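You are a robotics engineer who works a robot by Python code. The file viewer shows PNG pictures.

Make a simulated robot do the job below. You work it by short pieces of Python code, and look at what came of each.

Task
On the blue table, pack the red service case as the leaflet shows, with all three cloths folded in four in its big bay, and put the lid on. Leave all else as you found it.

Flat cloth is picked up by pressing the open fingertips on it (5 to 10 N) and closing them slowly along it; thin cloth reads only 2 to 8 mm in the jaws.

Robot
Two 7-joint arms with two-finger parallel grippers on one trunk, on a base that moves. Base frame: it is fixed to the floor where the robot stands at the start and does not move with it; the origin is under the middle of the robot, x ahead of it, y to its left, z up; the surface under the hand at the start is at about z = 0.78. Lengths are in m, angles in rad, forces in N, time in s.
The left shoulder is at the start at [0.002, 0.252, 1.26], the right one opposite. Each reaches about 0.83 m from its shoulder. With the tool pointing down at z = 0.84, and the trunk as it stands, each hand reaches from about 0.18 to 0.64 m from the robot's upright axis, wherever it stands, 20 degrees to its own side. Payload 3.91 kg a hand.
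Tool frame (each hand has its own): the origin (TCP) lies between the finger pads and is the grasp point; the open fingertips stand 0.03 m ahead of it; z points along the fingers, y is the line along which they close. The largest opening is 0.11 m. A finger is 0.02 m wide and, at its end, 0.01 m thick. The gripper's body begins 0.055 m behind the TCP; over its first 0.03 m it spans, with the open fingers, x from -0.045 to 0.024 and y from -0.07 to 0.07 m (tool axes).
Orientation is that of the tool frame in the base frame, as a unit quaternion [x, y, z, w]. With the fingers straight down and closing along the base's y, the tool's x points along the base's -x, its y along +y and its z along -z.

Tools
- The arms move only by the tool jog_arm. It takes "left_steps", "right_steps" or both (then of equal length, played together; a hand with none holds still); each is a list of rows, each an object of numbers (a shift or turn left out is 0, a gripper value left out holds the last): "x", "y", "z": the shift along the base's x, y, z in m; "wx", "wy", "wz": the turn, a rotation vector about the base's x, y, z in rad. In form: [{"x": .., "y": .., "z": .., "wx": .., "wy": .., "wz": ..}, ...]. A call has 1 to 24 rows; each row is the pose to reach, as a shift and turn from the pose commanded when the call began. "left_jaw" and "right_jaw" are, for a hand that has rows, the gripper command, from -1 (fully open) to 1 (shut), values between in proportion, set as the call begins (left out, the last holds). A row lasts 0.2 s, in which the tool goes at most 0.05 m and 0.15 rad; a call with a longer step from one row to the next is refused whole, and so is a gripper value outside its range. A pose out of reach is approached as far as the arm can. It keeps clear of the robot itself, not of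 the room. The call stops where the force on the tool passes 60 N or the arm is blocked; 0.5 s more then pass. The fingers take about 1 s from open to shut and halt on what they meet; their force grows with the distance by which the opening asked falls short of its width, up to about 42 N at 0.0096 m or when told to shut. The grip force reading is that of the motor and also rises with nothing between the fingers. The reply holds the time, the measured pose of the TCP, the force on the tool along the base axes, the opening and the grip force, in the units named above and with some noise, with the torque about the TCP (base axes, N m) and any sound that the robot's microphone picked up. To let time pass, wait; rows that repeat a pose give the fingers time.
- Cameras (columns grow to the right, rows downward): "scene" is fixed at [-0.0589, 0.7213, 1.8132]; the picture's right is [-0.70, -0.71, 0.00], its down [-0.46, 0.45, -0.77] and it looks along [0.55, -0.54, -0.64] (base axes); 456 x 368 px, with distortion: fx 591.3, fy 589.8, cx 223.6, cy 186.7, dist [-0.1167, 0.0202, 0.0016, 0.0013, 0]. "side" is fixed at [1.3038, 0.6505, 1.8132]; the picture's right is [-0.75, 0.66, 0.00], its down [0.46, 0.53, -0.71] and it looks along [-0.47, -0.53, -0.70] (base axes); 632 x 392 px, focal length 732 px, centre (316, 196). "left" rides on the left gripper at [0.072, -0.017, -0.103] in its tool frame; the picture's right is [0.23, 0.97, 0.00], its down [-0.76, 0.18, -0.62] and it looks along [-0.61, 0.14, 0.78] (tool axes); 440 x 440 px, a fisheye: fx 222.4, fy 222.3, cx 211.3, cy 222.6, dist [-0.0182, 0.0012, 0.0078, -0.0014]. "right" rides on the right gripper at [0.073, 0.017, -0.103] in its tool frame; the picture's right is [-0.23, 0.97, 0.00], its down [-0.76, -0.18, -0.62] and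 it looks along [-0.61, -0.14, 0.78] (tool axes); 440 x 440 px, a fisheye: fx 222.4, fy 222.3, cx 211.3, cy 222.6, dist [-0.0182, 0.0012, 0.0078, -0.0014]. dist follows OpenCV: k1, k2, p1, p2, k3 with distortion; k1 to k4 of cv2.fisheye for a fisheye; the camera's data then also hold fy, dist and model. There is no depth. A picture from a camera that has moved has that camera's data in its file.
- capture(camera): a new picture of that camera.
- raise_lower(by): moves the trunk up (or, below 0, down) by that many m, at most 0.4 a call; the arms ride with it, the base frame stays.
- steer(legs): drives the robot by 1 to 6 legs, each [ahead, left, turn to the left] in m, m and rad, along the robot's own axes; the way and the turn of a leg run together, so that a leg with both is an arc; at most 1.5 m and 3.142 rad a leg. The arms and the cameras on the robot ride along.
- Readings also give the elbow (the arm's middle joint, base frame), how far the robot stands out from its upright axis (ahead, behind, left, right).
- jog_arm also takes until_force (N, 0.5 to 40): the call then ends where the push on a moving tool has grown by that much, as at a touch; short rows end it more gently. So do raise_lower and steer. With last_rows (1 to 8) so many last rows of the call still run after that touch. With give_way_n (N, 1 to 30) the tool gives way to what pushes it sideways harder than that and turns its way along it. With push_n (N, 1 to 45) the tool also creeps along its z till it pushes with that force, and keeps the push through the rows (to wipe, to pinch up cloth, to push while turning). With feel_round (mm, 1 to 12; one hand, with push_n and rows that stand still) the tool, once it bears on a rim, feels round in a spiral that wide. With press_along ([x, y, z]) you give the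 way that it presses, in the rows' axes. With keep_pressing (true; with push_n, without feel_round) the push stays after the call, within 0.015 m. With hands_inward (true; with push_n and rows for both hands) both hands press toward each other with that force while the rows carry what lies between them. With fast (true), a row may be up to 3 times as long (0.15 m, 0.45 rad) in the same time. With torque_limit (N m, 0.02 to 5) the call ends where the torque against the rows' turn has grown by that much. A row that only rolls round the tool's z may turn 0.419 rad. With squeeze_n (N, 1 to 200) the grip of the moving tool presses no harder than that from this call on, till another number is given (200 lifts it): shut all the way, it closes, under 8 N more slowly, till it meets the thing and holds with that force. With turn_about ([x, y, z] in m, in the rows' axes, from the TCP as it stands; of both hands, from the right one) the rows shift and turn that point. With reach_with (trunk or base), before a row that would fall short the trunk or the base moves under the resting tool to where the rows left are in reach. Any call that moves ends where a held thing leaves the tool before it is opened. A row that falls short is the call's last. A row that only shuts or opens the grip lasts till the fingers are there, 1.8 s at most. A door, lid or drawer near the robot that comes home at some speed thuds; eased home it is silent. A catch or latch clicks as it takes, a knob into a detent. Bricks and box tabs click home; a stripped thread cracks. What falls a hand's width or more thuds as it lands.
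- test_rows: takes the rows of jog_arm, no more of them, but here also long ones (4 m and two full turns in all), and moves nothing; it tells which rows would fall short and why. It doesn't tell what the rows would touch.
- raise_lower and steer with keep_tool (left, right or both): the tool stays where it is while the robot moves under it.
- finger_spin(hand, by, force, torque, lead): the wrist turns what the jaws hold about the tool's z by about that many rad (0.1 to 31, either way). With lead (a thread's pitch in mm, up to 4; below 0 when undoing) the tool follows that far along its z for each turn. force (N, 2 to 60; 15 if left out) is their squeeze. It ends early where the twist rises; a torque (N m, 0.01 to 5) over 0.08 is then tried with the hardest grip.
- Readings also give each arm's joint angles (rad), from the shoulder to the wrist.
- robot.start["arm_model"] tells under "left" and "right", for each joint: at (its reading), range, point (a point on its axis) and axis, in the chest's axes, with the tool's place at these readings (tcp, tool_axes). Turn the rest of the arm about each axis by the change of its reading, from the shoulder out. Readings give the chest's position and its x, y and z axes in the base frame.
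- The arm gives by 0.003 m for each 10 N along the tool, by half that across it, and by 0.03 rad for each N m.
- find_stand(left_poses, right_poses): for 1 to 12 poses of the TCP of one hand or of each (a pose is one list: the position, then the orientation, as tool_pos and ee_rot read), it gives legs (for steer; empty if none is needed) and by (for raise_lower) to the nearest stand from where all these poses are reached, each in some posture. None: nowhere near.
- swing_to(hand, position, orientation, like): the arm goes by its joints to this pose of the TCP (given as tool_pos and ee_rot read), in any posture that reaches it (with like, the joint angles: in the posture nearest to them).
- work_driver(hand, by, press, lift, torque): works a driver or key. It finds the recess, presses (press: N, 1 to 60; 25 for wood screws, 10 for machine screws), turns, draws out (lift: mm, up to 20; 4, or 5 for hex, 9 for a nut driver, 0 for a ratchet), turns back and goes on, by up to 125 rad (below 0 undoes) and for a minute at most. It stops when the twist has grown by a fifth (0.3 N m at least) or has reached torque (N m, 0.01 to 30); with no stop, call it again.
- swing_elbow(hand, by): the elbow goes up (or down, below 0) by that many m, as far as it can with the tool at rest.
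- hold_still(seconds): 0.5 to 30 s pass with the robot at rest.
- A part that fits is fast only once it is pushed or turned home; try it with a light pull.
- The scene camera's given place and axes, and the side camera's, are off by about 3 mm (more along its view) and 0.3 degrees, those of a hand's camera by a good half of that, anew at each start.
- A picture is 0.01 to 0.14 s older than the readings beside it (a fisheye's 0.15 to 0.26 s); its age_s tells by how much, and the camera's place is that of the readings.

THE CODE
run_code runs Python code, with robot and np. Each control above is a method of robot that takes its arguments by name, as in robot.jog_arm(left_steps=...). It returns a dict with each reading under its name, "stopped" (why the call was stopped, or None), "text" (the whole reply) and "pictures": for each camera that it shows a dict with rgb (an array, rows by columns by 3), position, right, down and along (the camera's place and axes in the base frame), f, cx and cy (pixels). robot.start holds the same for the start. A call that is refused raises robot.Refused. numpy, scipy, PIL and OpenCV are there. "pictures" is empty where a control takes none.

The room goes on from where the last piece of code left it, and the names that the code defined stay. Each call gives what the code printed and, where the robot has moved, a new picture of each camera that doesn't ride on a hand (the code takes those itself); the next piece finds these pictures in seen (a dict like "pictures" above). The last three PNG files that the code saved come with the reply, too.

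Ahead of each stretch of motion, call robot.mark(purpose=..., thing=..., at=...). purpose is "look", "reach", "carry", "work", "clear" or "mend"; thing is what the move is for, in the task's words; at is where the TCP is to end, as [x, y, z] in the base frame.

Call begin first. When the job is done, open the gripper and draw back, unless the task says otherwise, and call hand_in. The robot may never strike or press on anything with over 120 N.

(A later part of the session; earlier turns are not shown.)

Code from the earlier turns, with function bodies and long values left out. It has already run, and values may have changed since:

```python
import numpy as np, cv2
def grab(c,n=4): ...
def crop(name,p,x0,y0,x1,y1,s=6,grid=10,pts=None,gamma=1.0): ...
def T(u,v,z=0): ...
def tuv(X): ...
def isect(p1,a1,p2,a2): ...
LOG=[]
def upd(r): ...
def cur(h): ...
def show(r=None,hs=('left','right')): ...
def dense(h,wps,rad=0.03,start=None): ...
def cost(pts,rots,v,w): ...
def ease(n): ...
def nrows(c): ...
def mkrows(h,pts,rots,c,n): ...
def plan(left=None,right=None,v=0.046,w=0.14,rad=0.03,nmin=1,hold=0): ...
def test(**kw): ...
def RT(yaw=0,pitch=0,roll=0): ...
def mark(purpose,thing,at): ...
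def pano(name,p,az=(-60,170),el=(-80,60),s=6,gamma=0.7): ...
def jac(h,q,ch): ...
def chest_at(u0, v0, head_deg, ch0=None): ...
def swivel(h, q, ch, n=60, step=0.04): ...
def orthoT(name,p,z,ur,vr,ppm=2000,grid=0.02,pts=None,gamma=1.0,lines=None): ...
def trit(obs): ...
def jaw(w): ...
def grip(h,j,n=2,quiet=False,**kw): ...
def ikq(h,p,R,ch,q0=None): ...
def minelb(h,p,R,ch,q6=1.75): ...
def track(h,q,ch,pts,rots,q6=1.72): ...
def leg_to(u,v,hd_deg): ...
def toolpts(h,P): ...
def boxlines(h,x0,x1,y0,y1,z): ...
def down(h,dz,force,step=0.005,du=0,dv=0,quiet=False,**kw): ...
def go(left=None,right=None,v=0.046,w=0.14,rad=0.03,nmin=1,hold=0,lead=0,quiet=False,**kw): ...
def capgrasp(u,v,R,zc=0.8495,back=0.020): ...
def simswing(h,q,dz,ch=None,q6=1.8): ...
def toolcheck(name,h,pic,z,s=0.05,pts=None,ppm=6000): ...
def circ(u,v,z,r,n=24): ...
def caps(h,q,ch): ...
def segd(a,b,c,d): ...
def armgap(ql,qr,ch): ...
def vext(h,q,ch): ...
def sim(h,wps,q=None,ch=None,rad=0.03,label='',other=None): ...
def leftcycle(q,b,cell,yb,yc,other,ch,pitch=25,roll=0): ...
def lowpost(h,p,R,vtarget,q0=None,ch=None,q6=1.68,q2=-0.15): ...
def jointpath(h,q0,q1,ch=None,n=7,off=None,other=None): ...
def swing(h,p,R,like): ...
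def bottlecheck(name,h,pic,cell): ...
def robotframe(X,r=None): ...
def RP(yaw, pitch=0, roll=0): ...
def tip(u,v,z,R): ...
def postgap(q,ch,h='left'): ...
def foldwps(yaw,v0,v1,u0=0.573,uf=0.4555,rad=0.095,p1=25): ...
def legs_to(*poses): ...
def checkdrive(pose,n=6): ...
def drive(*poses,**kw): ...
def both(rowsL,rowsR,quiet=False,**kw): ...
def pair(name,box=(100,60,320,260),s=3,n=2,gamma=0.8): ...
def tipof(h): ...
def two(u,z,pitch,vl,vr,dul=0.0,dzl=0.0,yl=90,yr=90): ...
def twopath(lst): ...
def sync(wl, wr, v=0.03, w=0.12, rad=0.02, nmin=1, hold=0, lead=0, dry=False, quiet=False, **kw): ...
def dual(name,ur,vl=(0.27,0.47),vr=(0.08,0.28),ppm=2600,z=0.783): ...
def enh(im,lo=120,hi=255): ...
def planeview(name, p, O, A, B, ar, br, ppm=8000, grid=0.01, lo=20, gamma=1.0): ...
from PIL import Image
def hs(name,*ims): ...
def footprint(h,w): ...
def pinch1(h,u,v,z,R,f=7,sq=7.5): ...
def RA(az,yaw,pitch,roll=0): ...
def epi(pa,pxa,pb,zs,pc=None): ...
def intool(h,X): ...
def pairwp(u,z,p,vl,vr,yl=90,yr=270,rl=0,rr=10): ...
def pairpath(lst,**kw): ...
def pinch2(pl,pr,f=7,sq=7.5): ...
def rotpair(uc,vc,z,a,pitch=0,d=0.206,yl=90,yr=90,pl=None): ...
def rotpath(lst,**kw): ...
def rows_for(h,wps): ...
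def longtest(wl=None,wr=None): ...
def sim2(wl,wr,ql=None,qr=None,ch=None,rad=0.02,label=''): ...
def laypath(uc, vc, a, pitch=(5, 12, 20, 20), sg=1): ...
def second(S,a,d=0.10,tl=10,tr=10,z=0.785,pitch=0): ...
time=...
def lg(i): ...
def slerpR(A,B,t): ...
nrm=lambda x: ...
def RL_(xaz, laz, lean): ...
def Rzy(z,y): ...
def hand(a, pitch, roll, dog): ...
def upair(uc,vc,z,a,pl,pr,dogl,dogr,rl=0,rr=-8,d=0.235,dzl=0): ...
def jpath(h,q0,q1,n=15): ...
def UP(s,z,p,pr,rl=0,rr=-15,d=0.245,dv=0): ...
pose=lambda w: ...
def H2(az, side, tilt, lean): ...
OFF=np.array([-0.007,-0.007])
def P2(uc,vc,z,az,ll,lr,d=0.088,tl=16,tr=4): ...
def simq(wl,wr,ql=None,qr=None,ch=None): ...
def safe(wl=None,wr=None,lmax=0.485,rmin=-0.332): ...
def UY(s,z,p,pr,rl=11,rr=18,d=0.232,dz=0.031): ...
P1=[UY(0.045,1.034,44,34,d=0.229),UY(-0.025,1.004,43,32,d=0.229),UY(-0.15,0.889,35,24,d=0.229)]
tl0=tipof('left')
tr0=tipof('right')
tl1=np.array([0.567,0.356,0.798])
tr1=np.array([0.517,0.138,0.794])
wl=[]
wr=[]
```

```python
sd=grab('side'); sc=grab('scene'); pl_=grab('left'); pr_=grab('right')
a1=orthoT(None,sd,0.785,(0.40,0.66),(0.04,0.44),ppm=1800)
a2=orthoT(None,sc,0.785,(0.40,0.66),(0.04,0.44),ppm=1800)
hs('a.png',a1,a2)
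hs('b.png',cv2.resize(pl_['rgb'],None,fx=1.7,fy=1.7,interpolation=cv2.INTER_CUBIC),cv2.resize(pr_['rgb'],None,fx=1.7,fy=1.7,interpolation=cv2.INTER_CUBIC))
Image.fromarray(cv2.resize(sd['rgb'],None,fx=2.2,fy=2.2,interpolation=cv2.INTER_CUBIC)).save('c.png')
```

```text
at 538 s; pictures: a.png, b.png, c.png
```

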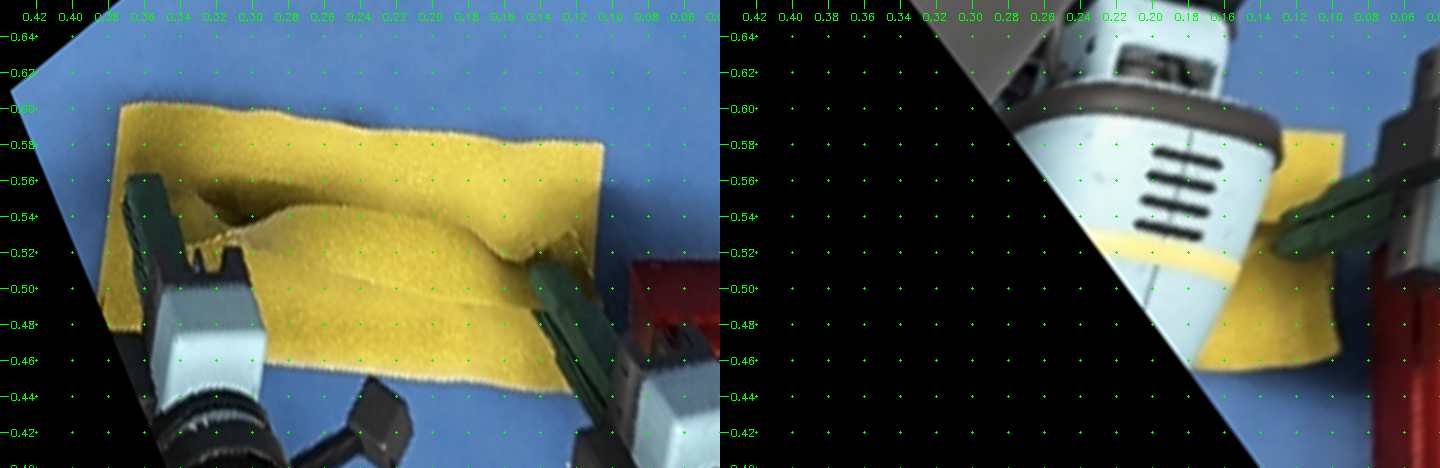

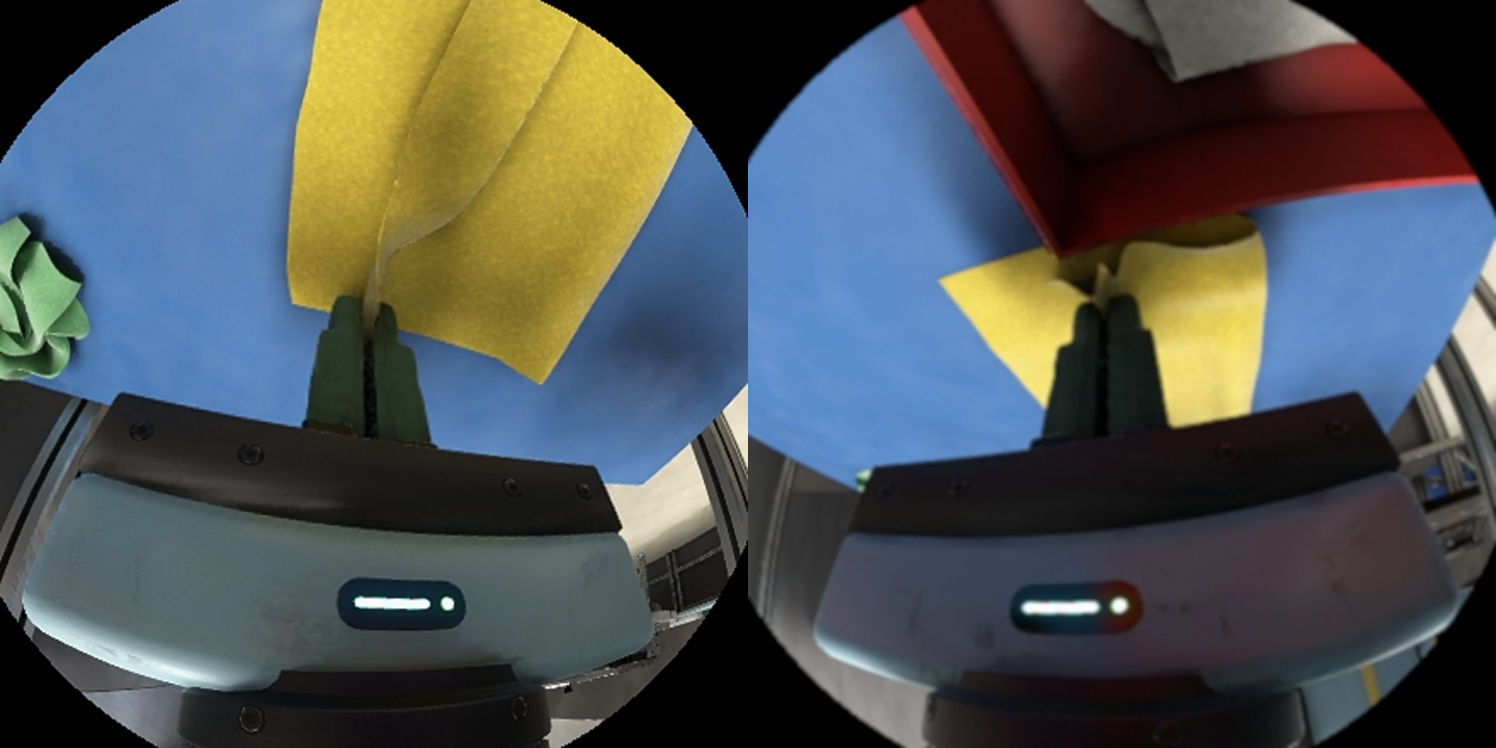

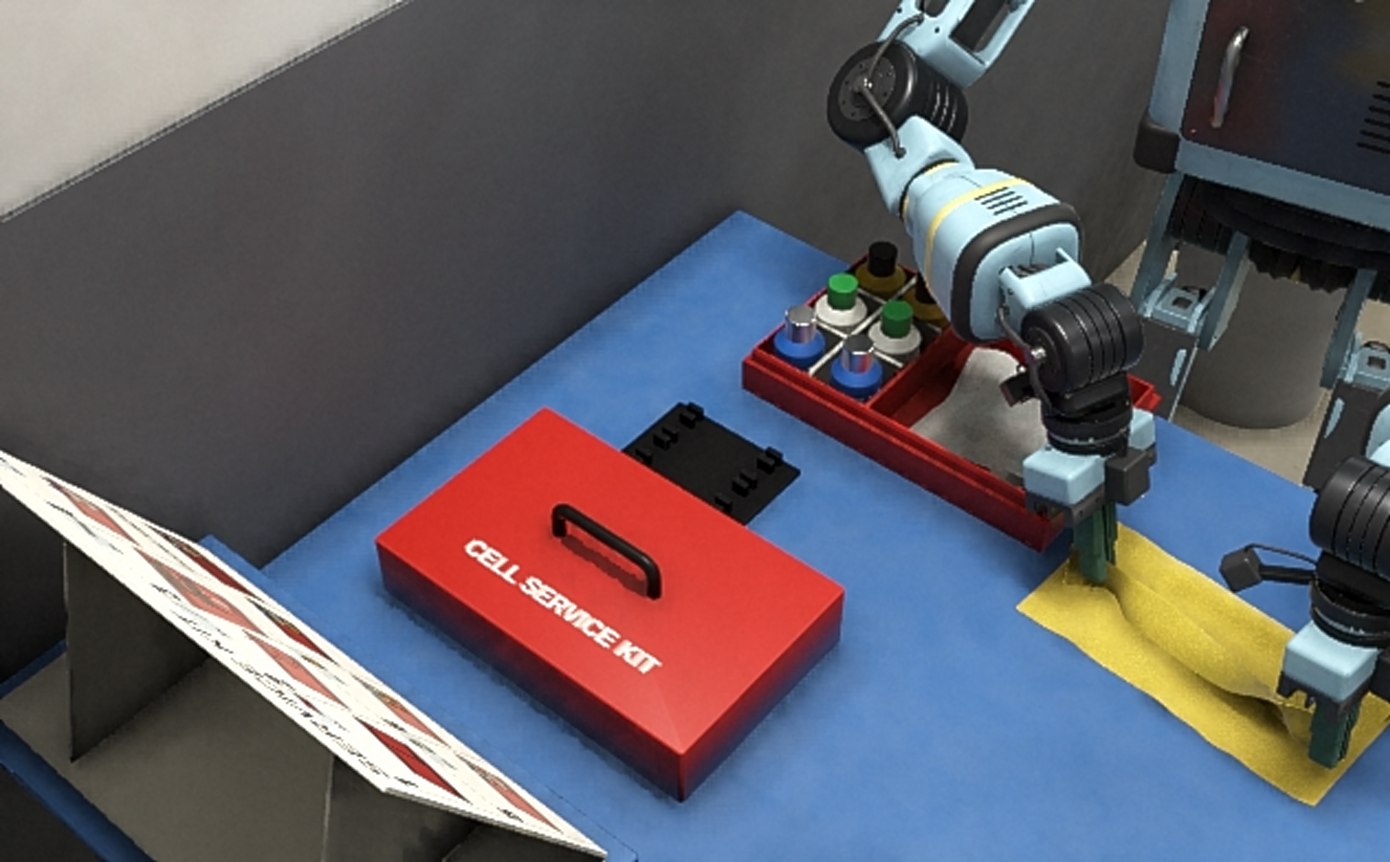

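```python
a1=crop(None,sd,455,225,632,375,s=7,gamma=1.2)
Image.fromarray(a1).save('a.png')
b1=crop(None,pl_,150,0,420,240,s=3.2,grid=20,gamma=1.3); b2=crop(None,pr_,100,100,320,260,s=3.6,grid=20,gamma=1.3)
hs('b.png',b1,b2)
```

```text
at 538 s; pictures: a.png, b.png
```

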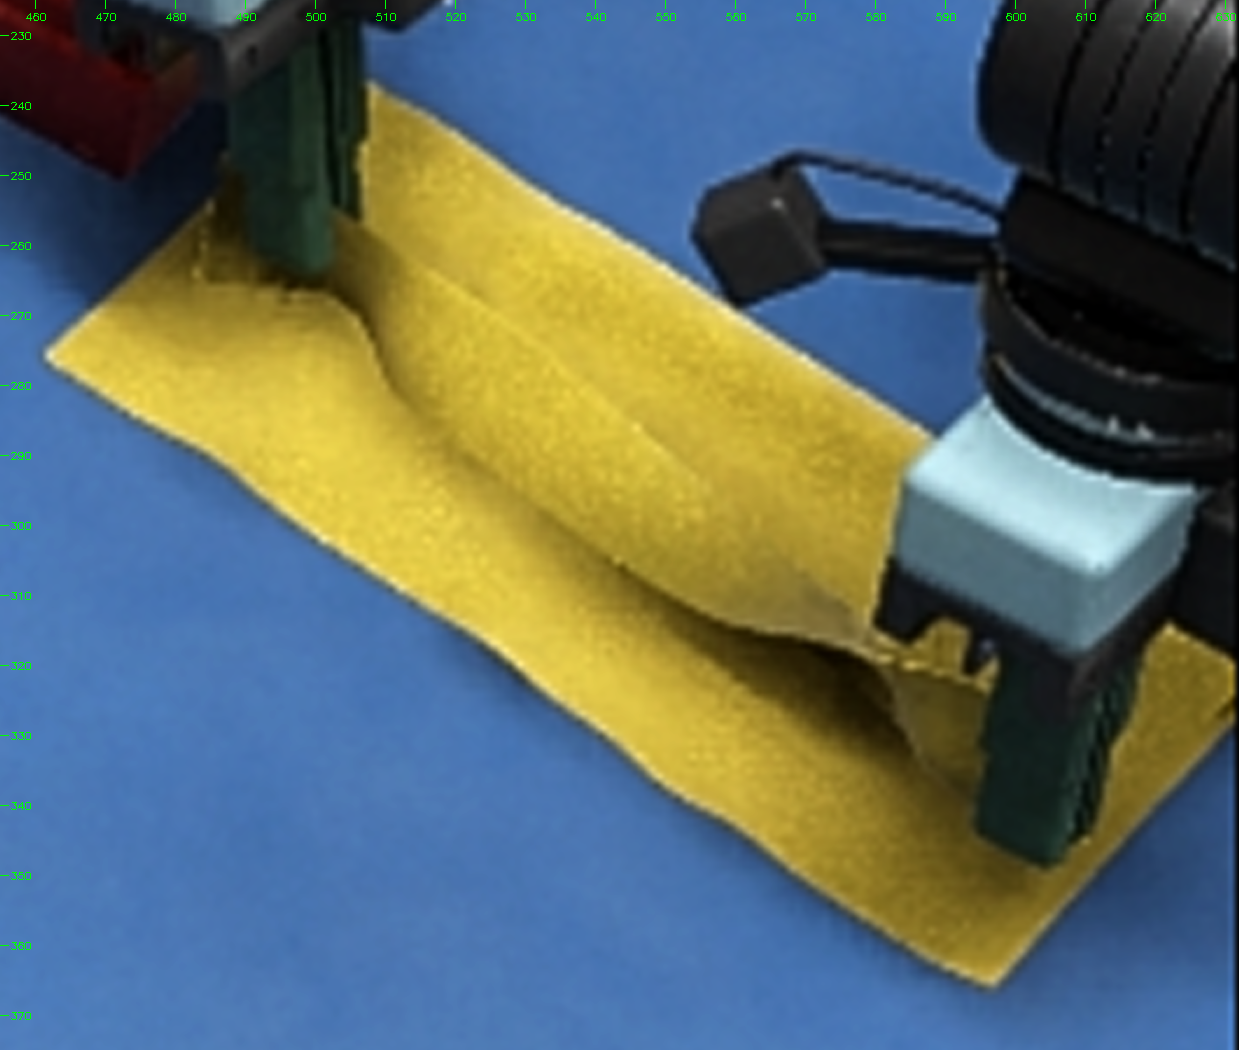

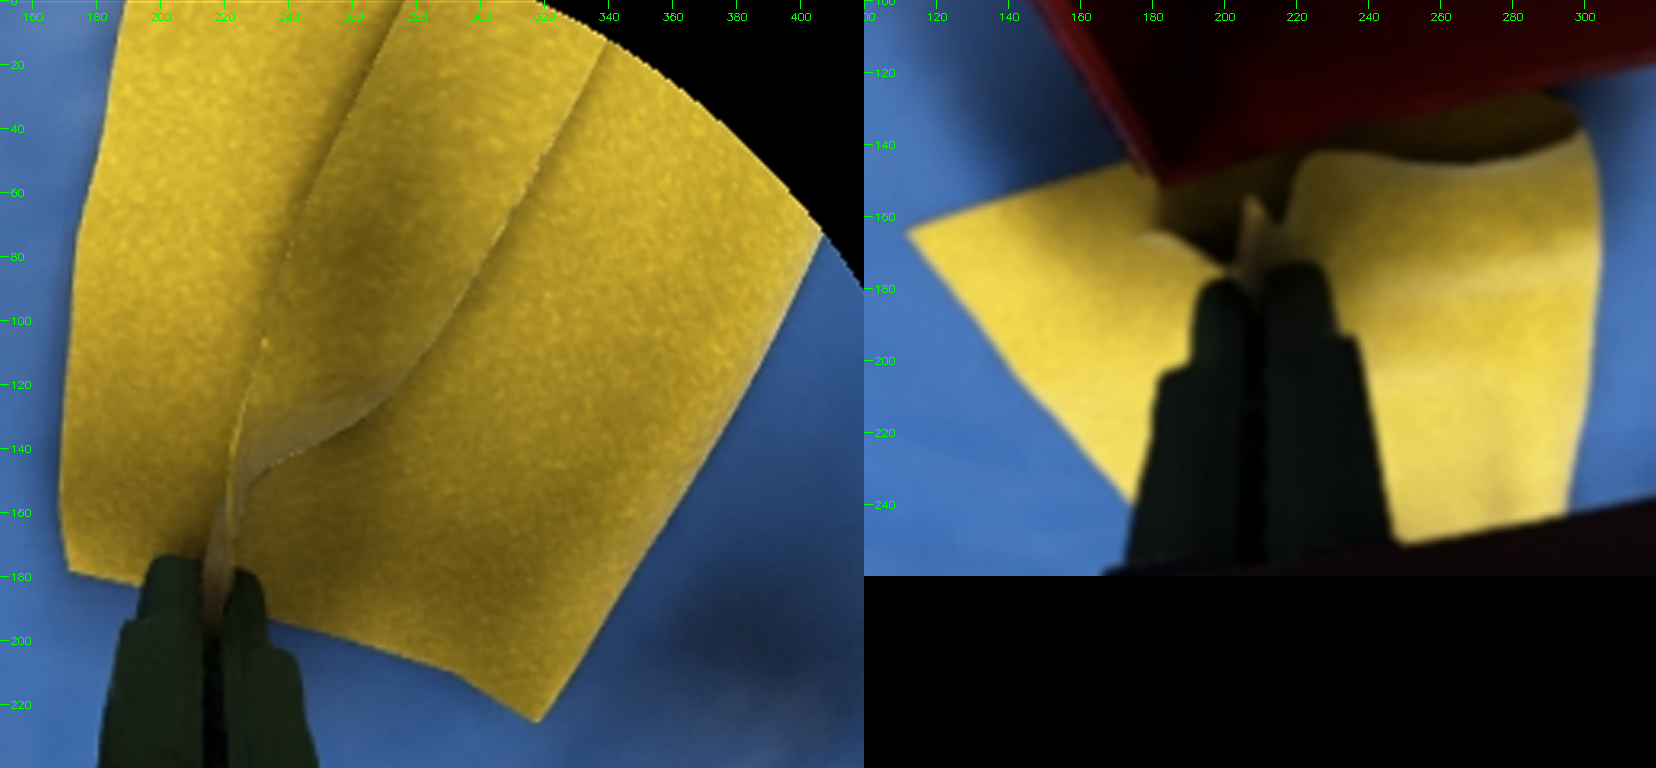

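```python
a=-7; n=np.array([np.cos(np.radians(a)),np.sin(np.radians(a))]); e=np.array([-n[1],n[0]])
p,R=cur('right'); t0=tipof('right'); print(t0)
tgt=tip(t0[0]-0.008*e[0],t0[1]-0.008*e[1],0.7875,R)
mark('work','yellow cloth',tgt)
go(right=[(tgt,R)],v=0.008)
print(tipof('right'))
pr_=grab('right'); sd=grab('side')
hs('b.png',crop(None,sd,455,225,632,375,s=4.5,gamma=1.2),crop(None,pr_,100,100,320,260,s=3.6,grid=20,gamma=1.1))
```

```text
[0.5169 0.1389 0.7934]
t 538.4 stopped: None | base [0.0579, 0.1132, 0.367] chest [0.0409, 0.1055, 1.2621] trunk [-0.514, 0.0]
  right uvz [0.5138 0.1211 0.8163] zdir [ 0.073  0.301 -0.951] yaw 82.5 F [0.1 0.1 0.9] w 0.0022 gf 21.7 elb [ 0.35  -0.205  1.017] q [ 0.77  0.4  -1.06  1.54  0.81 -1.27 -0.33]
  >> right joints allow a turn about the tool's z of: [3.316, -2.967]
  >> stops so far: 3
[0.516  0.1301 0.7878]
at 538 s; pictures: scene, side, b.png
```

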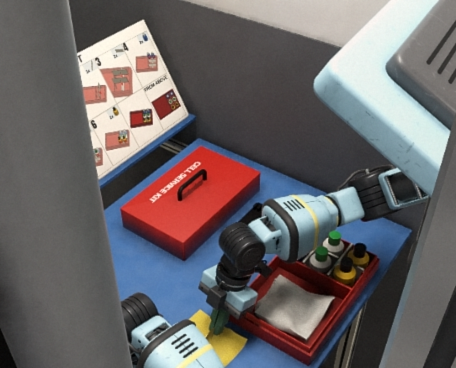

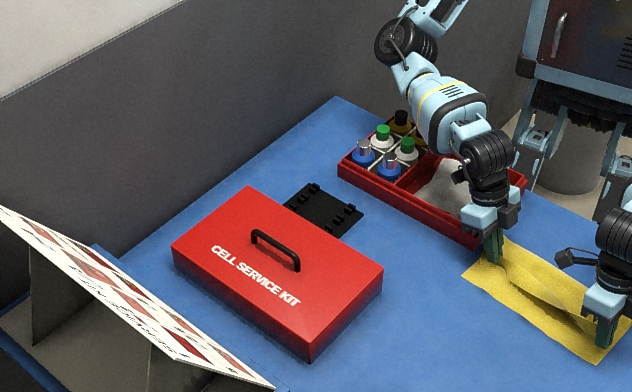

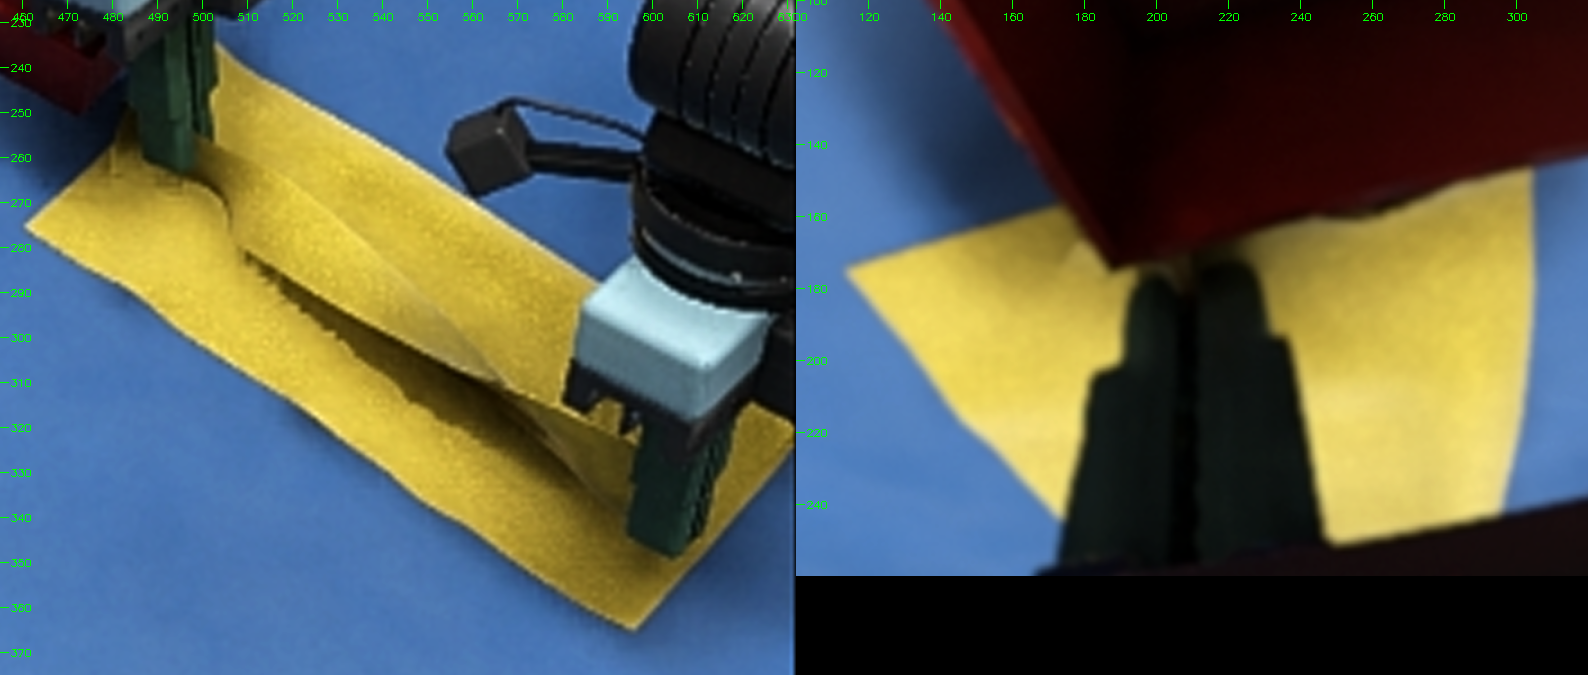

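```python
def sh(du,dv,dz=0):
    d=T(du,dv,dz); return dict(x=float(d[0]),y=float(d[1]),z=float(d[2]))
p,R=cur('right'); mark('work','yellow cloth',p+T(*(n*0.012),0))
rows=[sh(*(n*0.009),-0.0005),sh(*(n*0.011),-0.001),sh(*(n*0.012),-0.001)]
both(None,rows,right_jaw=jaw(0.024))
print(tipof('right'))
pr_=grab('right'); sd=grab('side')
hs('b.png',crop(None,sd,455,225,632,375,s=4.5,gamma=1.2),crop(None,pr_,100,100,320,260,s=3.6,grid=20,gamma=1.1))
```

```text
t 539.4 stopped: None | base [0.0579, 0.1132, 0.367] chest [0.041, 0.1055, 1.2621] trunk [-0.514, 0.0]
  right uvz [0.5258 0.1195 0.8148] zdir [ 0.071  0.3   -0.951] yaw 82.5 F [-0.4 -0.4 -0.2] w 0.0242 gf 0.1 elb [ 0.354 -0.202  1.019] q [ 0.79  0.39 -1.05  1.5   0.83 -1.26 -0.36]
  >> right joints allow a turn about the tool's z of: [3.491, -2.967]
  >> stops so far: 3
[0.528  0.1285 0.7863]
at 539 s; pictures: scene, side, b.png
```

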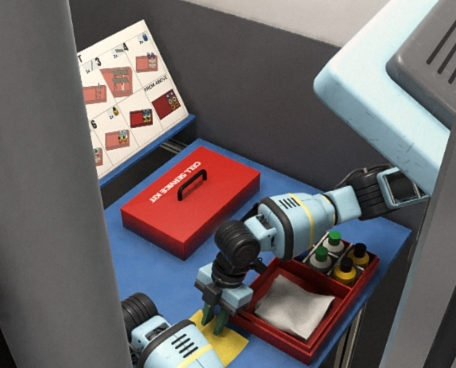

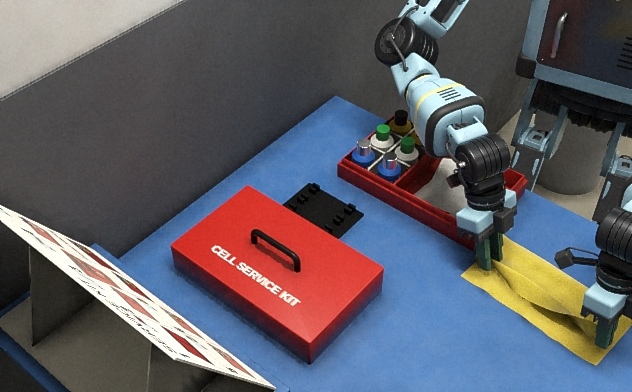

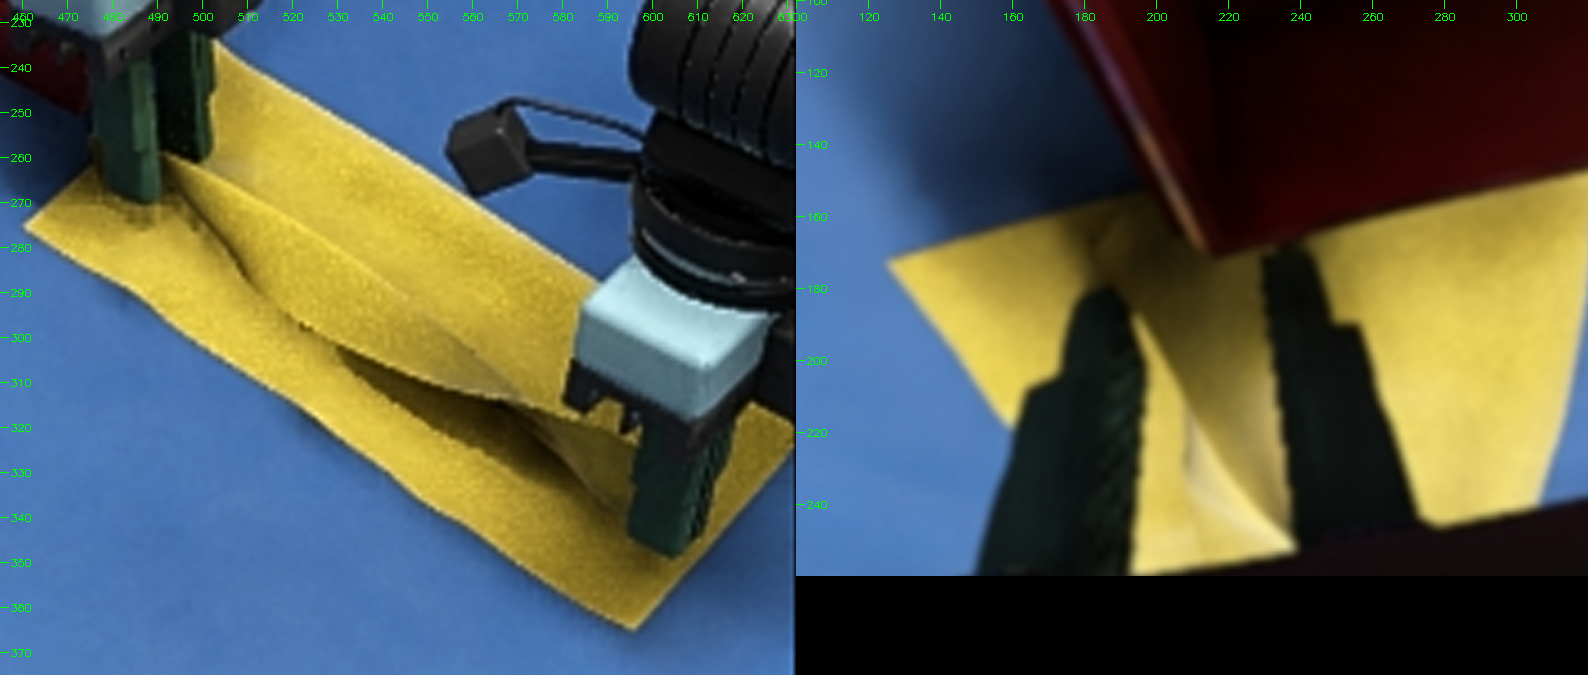

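```python
sc=grab('scene')
fp=footprint('right',0.024)
hs('a.png',orthoT(None,sd,0.783,(0.46,0.62),(0.08,0.26),ppm=3200,lines=fp,gamma=1.3),orthoT(None,pr_,0.783,(0.46,0.62),(0.08,0.2),ppm=3200,lines=fp,gamma=0.9),orthoT(None,sc,0.783,(0.46,0.62),(0.08,0.2),ppm=3200,gamma=1.2))
```

```text
at 539 s; pictures: a.png
```

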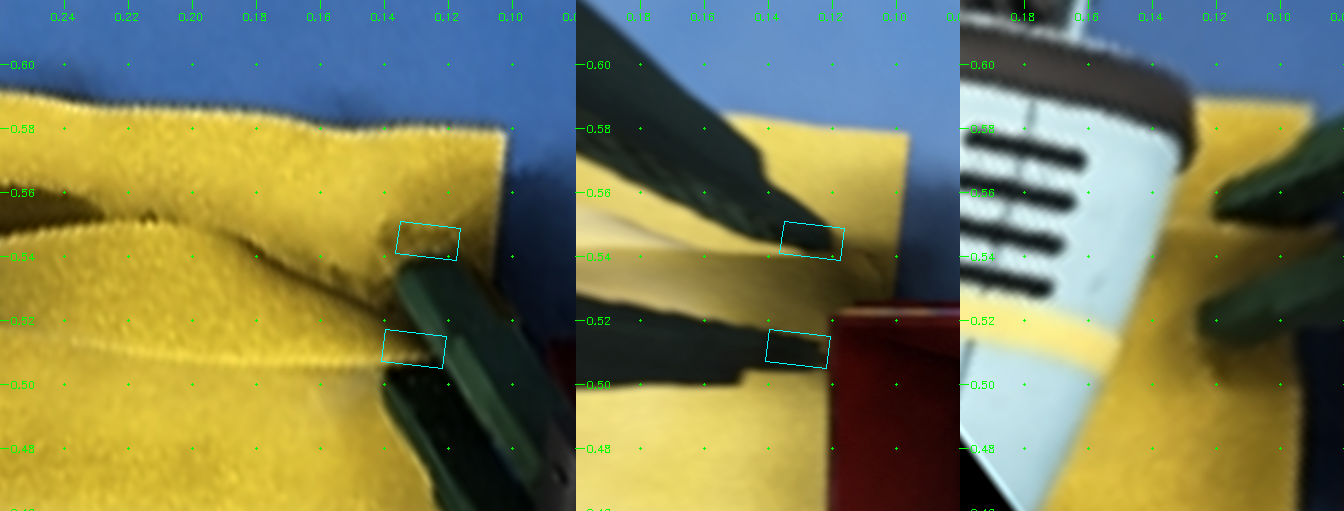

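```python
p,R=cur('right'); t0=tipof('right')
R2=hand(-7,-0.5,18,0)
tgt=tip(t0[0]+0.0005,t0[1],0.7845,R2); mark('work','yellow cloth',tgt+T(*(n*0.013),0))
go(right=[(tgt,R2)],v=0.008)
both(None,[sh(0,0,-0.0005),sh(0,0,-0.0005)],push_n=2.5,press_along=[0,0,-1]); print(tipof('right'))
```

```text
t 539.9 stopped: None | base [0.0579, 0.1132, 0.367] chest [0.0412, 0.1056, 1.2621] trunk [-0.514, 0.0]
  right uvz [0.5282 0.1196 0.8128] zdir [ 0.035  0.308 -0.951] yaw 82.9 F [-0.4 -0.4 -0.1] w 0.0242 gf 0.1 elb [ 0.355 -0.198  1.02 ] q [ 0.8   0.38 -1.04  1.46  0.88 -1.26 -0.4 ]
  >> right joints allow a turn about the tool's z of: [3.84, -2.793]
  >> stops so far: 3
t 540.6 stopped: None | base [0.0579, 0.1132, 0.367] chest [0.0408, 0.1054, 1.2622] trunk [-0.514, 0.0]
  right uvz [0.5281 0.1199 0.812 ] zdir [ 0.035  0.308 -0.951] yaw 83.0 F [-0.7 -0.9  1.7] w 0.0242 gf 0.0 elb [ 0.355 -0.198  1.02 ] q [ 0.8   0.38 -1.05  1.46  0.88 -1.26 -0.4 ]
  >> right joints allow a turn about the tool's z of: [3.665, -2.793]
  >> stops so far: 3
[0.5292 0.1291 0.7835]
at 541 s; pictures: scene, side
```

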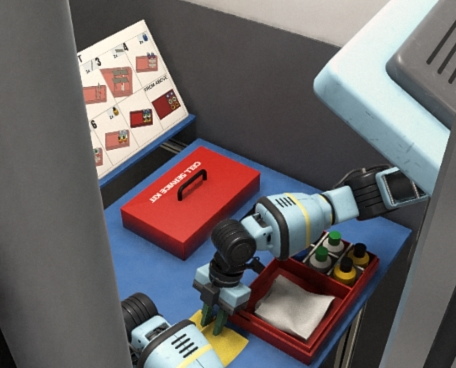

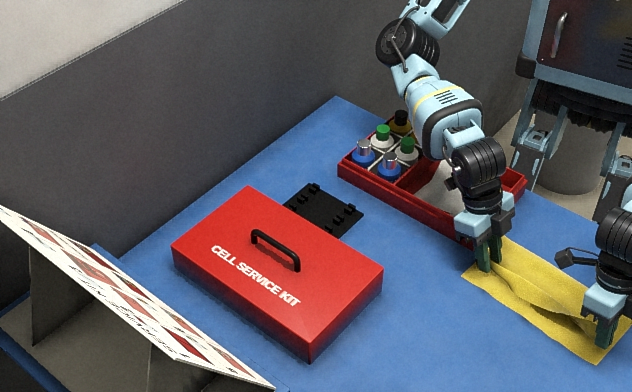

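```python
rows=[sh(*(n*0.009),-0.0003),sh(*(n*0.012),-0.0003),sh(*(n*0.012),-0.0003)]
both(None,rows,right_jaw=jaw(0.048)); print(tipof('right'))
pr_=grab('right'); sd=grab('side'); sc=grab('scene')
fp=footprint('right',0.048)
hs('a.png',orthoT(None,sd,0.783,(0.44,0.62),(0.08,0.40),ppm=2800,lines=fp,gamma=1.3),orthoT(None,pr_,0.783,(0.44,0.62),(0.08,0.2),ppm=2800,lines=fp,gamma=0.9),orthoT(None,sc,0.783,(0.44,0.62),(0.08,0.2),ppm=2800,gamma=1.2))
hs('b.png',crop(None,sd,455,225,632,375,s=4.5,gamma=1.2),crop(None,pr_,100,100,320,260,s=3.6,grid=20,gamma=1.1))
```

```text
t 541.3 stopped: None | base [0.0578, 0.1132, 0.367] chest [0.0404, 0.1053, 1.2621] trunk [-0.514, 0.0]
  right uvz [0.5389 0.119  0.8118] zdir [ 0.034  0.31  -0.95 ] yaw 83.0 F [-1.7 -0.7  4.9] w 0.048 gf 0.0 elb [ 0.359 -0.193  1.023] q [ 0.82  0.36 -1.04  1.41  0.9  -1.25 -0.44]
  >> right joints allow a turn about the tool's z of: [3.84, -2.793]
  >> stops so far: 3
[0.5399 0.1283 0.7833]
at 541 s; pictures: scene, side, a.png, b.png
```

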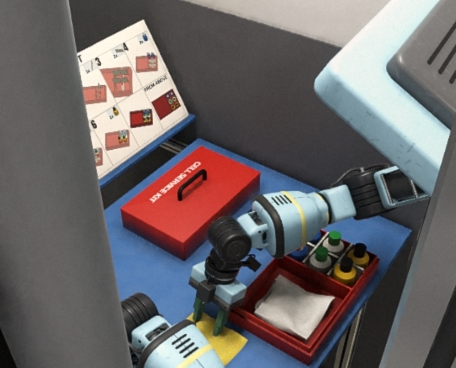

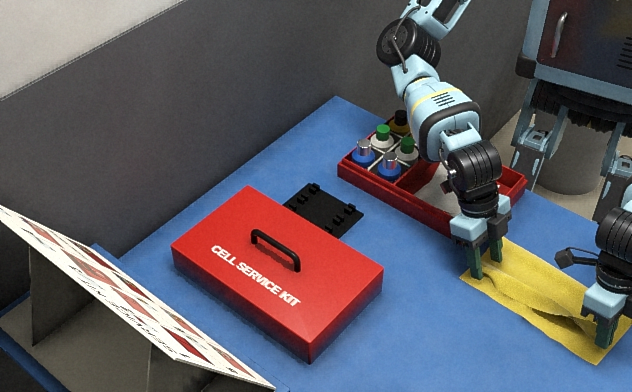

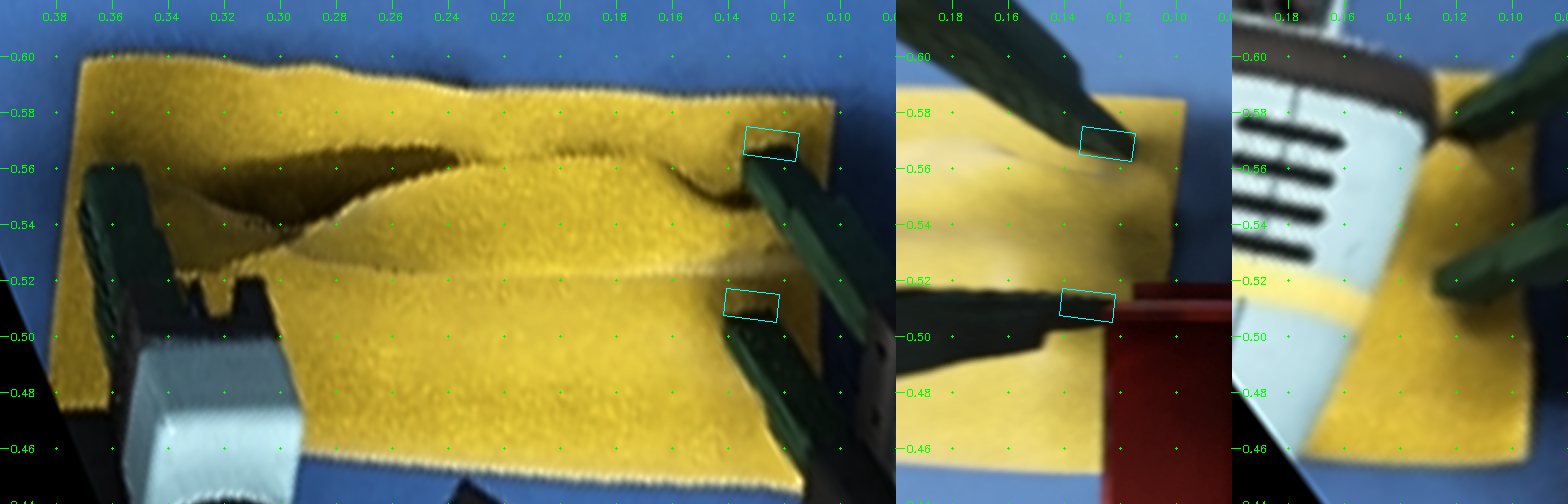

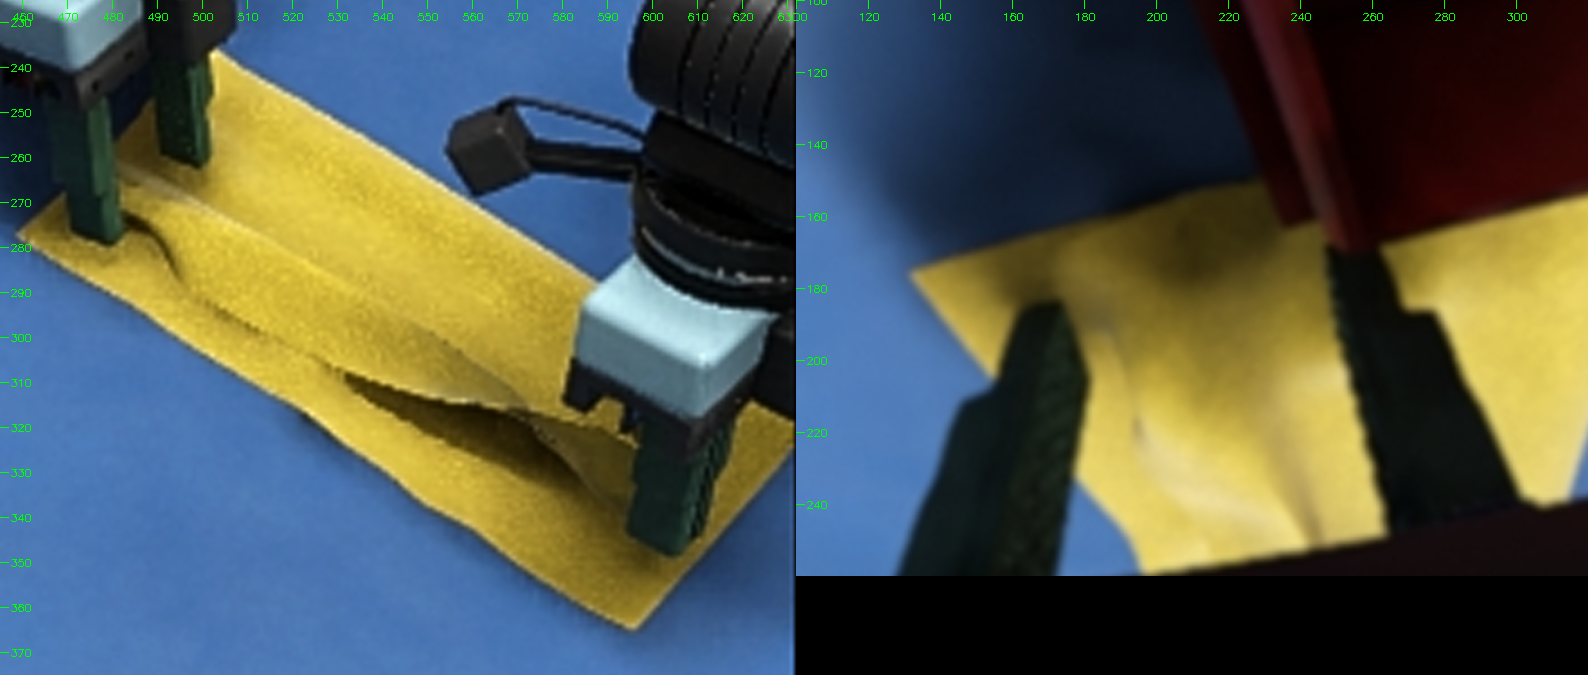

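```python
p,R=cur('left'); mark('work','yellow cloth',p+T(*(n*0.02),-0.003))
both([sh(*(n*0.004),-0.001),sh(*(n*0.008),-0.003)],None,quiet=True)
both([sh(*(n*0.010),0),sh(*(n*0.014),0),sh(*(n*0.016),0)],None,left_jaw=jaw(0.034)); print(tipof('left'))
pl_=grab('left'); sd=grab('side')
hs('b.png',crop(None,sd,455,225,632,375,s=4.5,gamma=1.2),crop(None,pl_,120,0,420,260,s=2.6,grid=20,gamma=1.3))
```

```text
t 543.0 stopped: None | base [0.0579, 0.1132, 0.367] chest [0.0407, 0.1054, 1.2621] trunk [-0.514, 0.0]
  left uvz [0.5864 0.3487 0.8242] zdir [ 0.12   0.159 -0.98 ] yaw 82.2 F [-0.  -0.1  0.5] w 0.0338 gf 0.1 elb [0.257 0.355 1.02 ] q [ 0.8  -0.1  -0.35  0.96 -0.03 -1.54  1.57]
  >> left joints allow a turn about the tool's z of: [5.061, -1.396]
  >> stops so far: 3
[0.59   0.3535 0.7948]
at 543 s; pictures: scene, side, b.png
```

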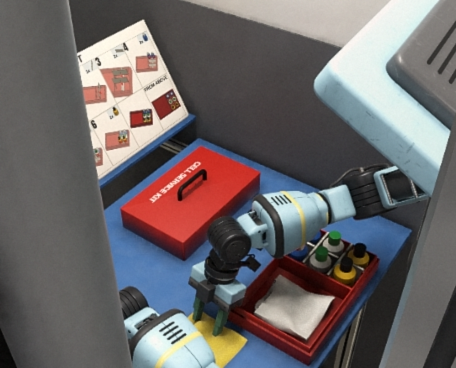

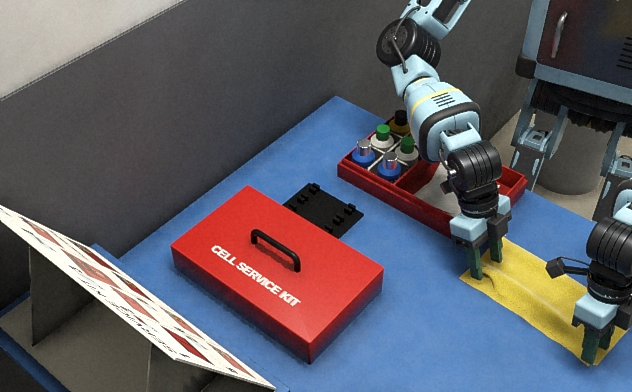

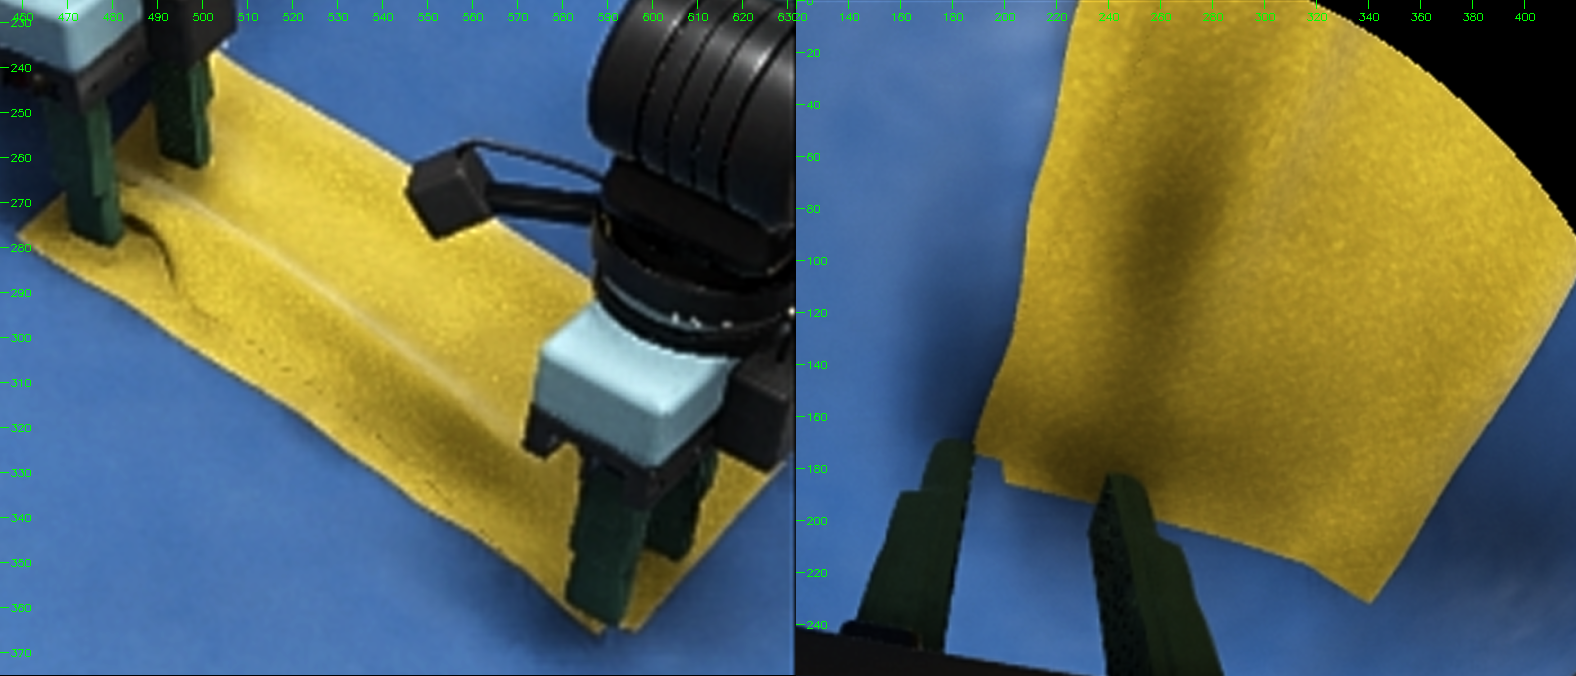

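```python
sc=grab('scene')
hs('a.png',orthoT(None,sd,0.784,(0.42,0.63),(0.07,0.41),ppm=2400,gamma=1.3),orthoT(None,pl_,0.783,(0.42,0.63),(0.2,0.41),ppm=2400,gamma=1.2))
print(OFF)
# what the white cloth's second fold looked like in the log
for i,r in enumerate(LOG):
    if 'left_tool_pos' not in r: continue
    l=tuv(r['left_tool_pos']); rr=tuv(r['right_tool_pos'])
    if abs(l[1]-rr[1])<0.05 and abs(l[0]-rr[0])<0.14 and r['clock']>300:
        print(i,r['clock'],np.round(l,3),np.round(rr,3),'eL',np.round(tuv(r['left_elbow']),2),'eR',np.round(tuv(r['right_elbow']),2),np.round(r['left_joint angles'],2),np.round(r['right_joint angles'],2),r['left_gripper_width'],r['right_gripper_width'],r['robot x, y, heading'])
```

```text
[-0.007 -0.007]
122 311.7 [0.538 0.173 1.005] [0.589 0.125 1.216] eL [0.17 0.34 0.96] eR [ 0.43 -0.18  1.41] [ 0.48 -0.09 -0.2   1.58  1.18 -1.32  2.05] [ 2.2   0.36 -1.89  1.85  1.2  -1.41 -2.84] 0.036 0.0019 [0.0579, 0.1132, 0.367]
123 314.4 [0.54  0.164 1.003] [0.589 0.125 1.216] eL [0.17 0.34 0.96] eR [ 0.43 -0.18  1.41] [ 0.48 -0.1  -0.21  1.58  1.16 -1.31  2.05] [ 2.2   0.36 -1.89  1.85  1.2  -1.41 -2.84] 0.036 0.0019 [0.0579, 0.1132, 0.367]
124 317.2 [0.539 0.164 1.003] [0.589 0.125 1.216] eL [0.17 0.34 0.96] eR [ 0.43 -0.18  1.41] [ 0.48 -0.1  -0.21  1.58  1.16 -1.31  2.05] [ 2.2   0.36 -1.89  1.85  1.2  -1.41 -2.84] 0.0019 0.0019 [0.0579, 0.1132, 0.367]
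148 395.5 [0.478 0.165 1.213] [0.566 0.159 0.96 ] eL [0.32 0.47 1.16] eR [ 0.46 -0.15  1.22] [ 1.32  0.23 -0.76  1.68  1.61 -1.67 -1.23] [ 1.6   0.3  -1.98  1.03 -0.6   1.13  1.01] 0.0019 0.0335 [0.0579, 0.1132, 0.367]
149 398.0 [0.478 0.165 1.213] [0.566 0.159 0.96 ] eL [0.32 0.47 1.16] eR [ 0.46 -0.15  1.22] [ 1.32  0.23 -0.76  1.68  1.61 -1.67 -1.23] [ 1.6   0.3  -1.98  1.03 -0.6   1.13  1.01] 0.0019 0.0019 [0.0579, 0.1132, 0.367]
169 460.3 [0.448 0.235 0.826] [0.553 0.228 0.826] eL [0.17 0.45 0.98] eR [ 0.4  -0.01  1.13] [ 0.61  0.3  -1.01  1.72  0.4  -1.52  0.67] [ 1.28 -0.14 -1.7   0.66  1.44 -1.24 -1.95] 0.0617 0.0617 [0.0579, 0.1132, 0.367]
170 461.0 [0.447 0.229 0.816] [0.553 0.226 0.816] eL [0.17 0.45 0.98] eR [ 0.4  -0.01  1.12] [ 0.6   0.28 -1.02  1.7   0.39 -1.5   0.67] [ 1.26 -0.16 -1.71  0.62  1.44 -1.23 -1.98] 0.0617 0.0617 [0.0579, 0.1132, 0.367]
171 461.9 [0.448 0.229 0.813] [0.553 0.227 0.812] eL [0.17 0.45 0.98] eR [ 0.39 -0.    1.12] [ 0.6   0.28 -1.02  1.68  0.39 -1.48  0.67] [ 1.25 -0.18 -1.7   0.57  1.44 -1.21 -2.  ] 0.0617 0.0617 [0.0579, 0.1132, 0.367]
172 466.9 [0.449 0.229 0.813] [0.553 0.227 0.812] eL [0.17 0.45 0.98] eR [ 0.39 -0.    1.12] [ 0.6   0.28 -1.02  1.68  0.39 -1.48  0.66] [ 1.25 -0.17 -1.7   0.58  1.43 -1.22 -2.  ] 0.0031 0.0025 [0.0579, 0.1132, 0.367]
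173 471.7 [ 0.356 -0.049  0.957] [ 0.462 -0.047  0.96 ] eL [0.24 0.3  1.01] eR [ 0.43 -0.29  1.22] [ 0.75 -0.17 -1.31  1.79  0.46 -1.56  1.4 ] [ 1.56  0.73 -1.79  1.99  1.4  -1.64 -1.63] 0.0028 0.0025 [0.0579, 0.1132, 0.367]
174 478.8 [0.351 0.034 0.833] [0.457 0.042 0.833] eL [0.26 0.39 1.03] eR [ 0.44 -0.19  1.14] [ 0.95  0.07 -1.7   1.75  0.53 -1.28  1.62] [ 1.32  0.41 -1.84  1.63  1.25 -1.46 -1.6 ] 0.0028 0.0025 [0.0579, 0.1132, 0.367]
175 479.6 [0.352 0.038 0.834] [0.457 0.043 0.834] eL [0.26 0.39 1.03] eR [ 0.44 -0.19  1.14] [ 0.95  0.08 -1.69  1.76  0.53 -1.28  1.62] [ 1.32  0.41 -1.84  1.64  1.25 -1.46 -1.6 ] 0.0198 0.0205 [0.0579, 0.1132, 0.367]
189 517.8 [0.58  0.171 0.967] [0.618 0.123 1.196] eL [0.18 0.32 0.97] eR [ 0.46 -0.17  1.22] [ 0.5  -0.16 -0.14  1.41  1.09 -1.18  1.96] [ 1.51  0.35 -1.07  1.72  0.8  -1.83 -0.88] 0.0298 0.0022 [0.0579, 0.1132, 0.367]
190 519.8 [0.582 0.169 0.967] [0.618 0.123 1.196] eL [0.18 0.32 0.97] eR [ 0.46 -0.17  1.22] [ 0.51 -0.16 -0.15  1.41  1.09 -1.17  1.95] [ 1.51  0.35 -1.07  1.72  0.8  -1.83 -0.88] 0.0298 0.0022 [0.0579, 0.1132, 0.367]
191 522.2 [0.582 0.169 0.966] [0.618 0.123 1.196] eL [0.18 0.32 0.97] eR [ 0.46 -0.17  1.22] [ 0.51 -0.16 -0.15  1.41  1.09 -1.17  1.95] [ 1.51  0.35 -1.07  1.72  0.8  -1.83 -0.88] 0.0019 0.0022 [0.0579, 0.1132, 0.367]
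at 543 s; pictures: a.png
```

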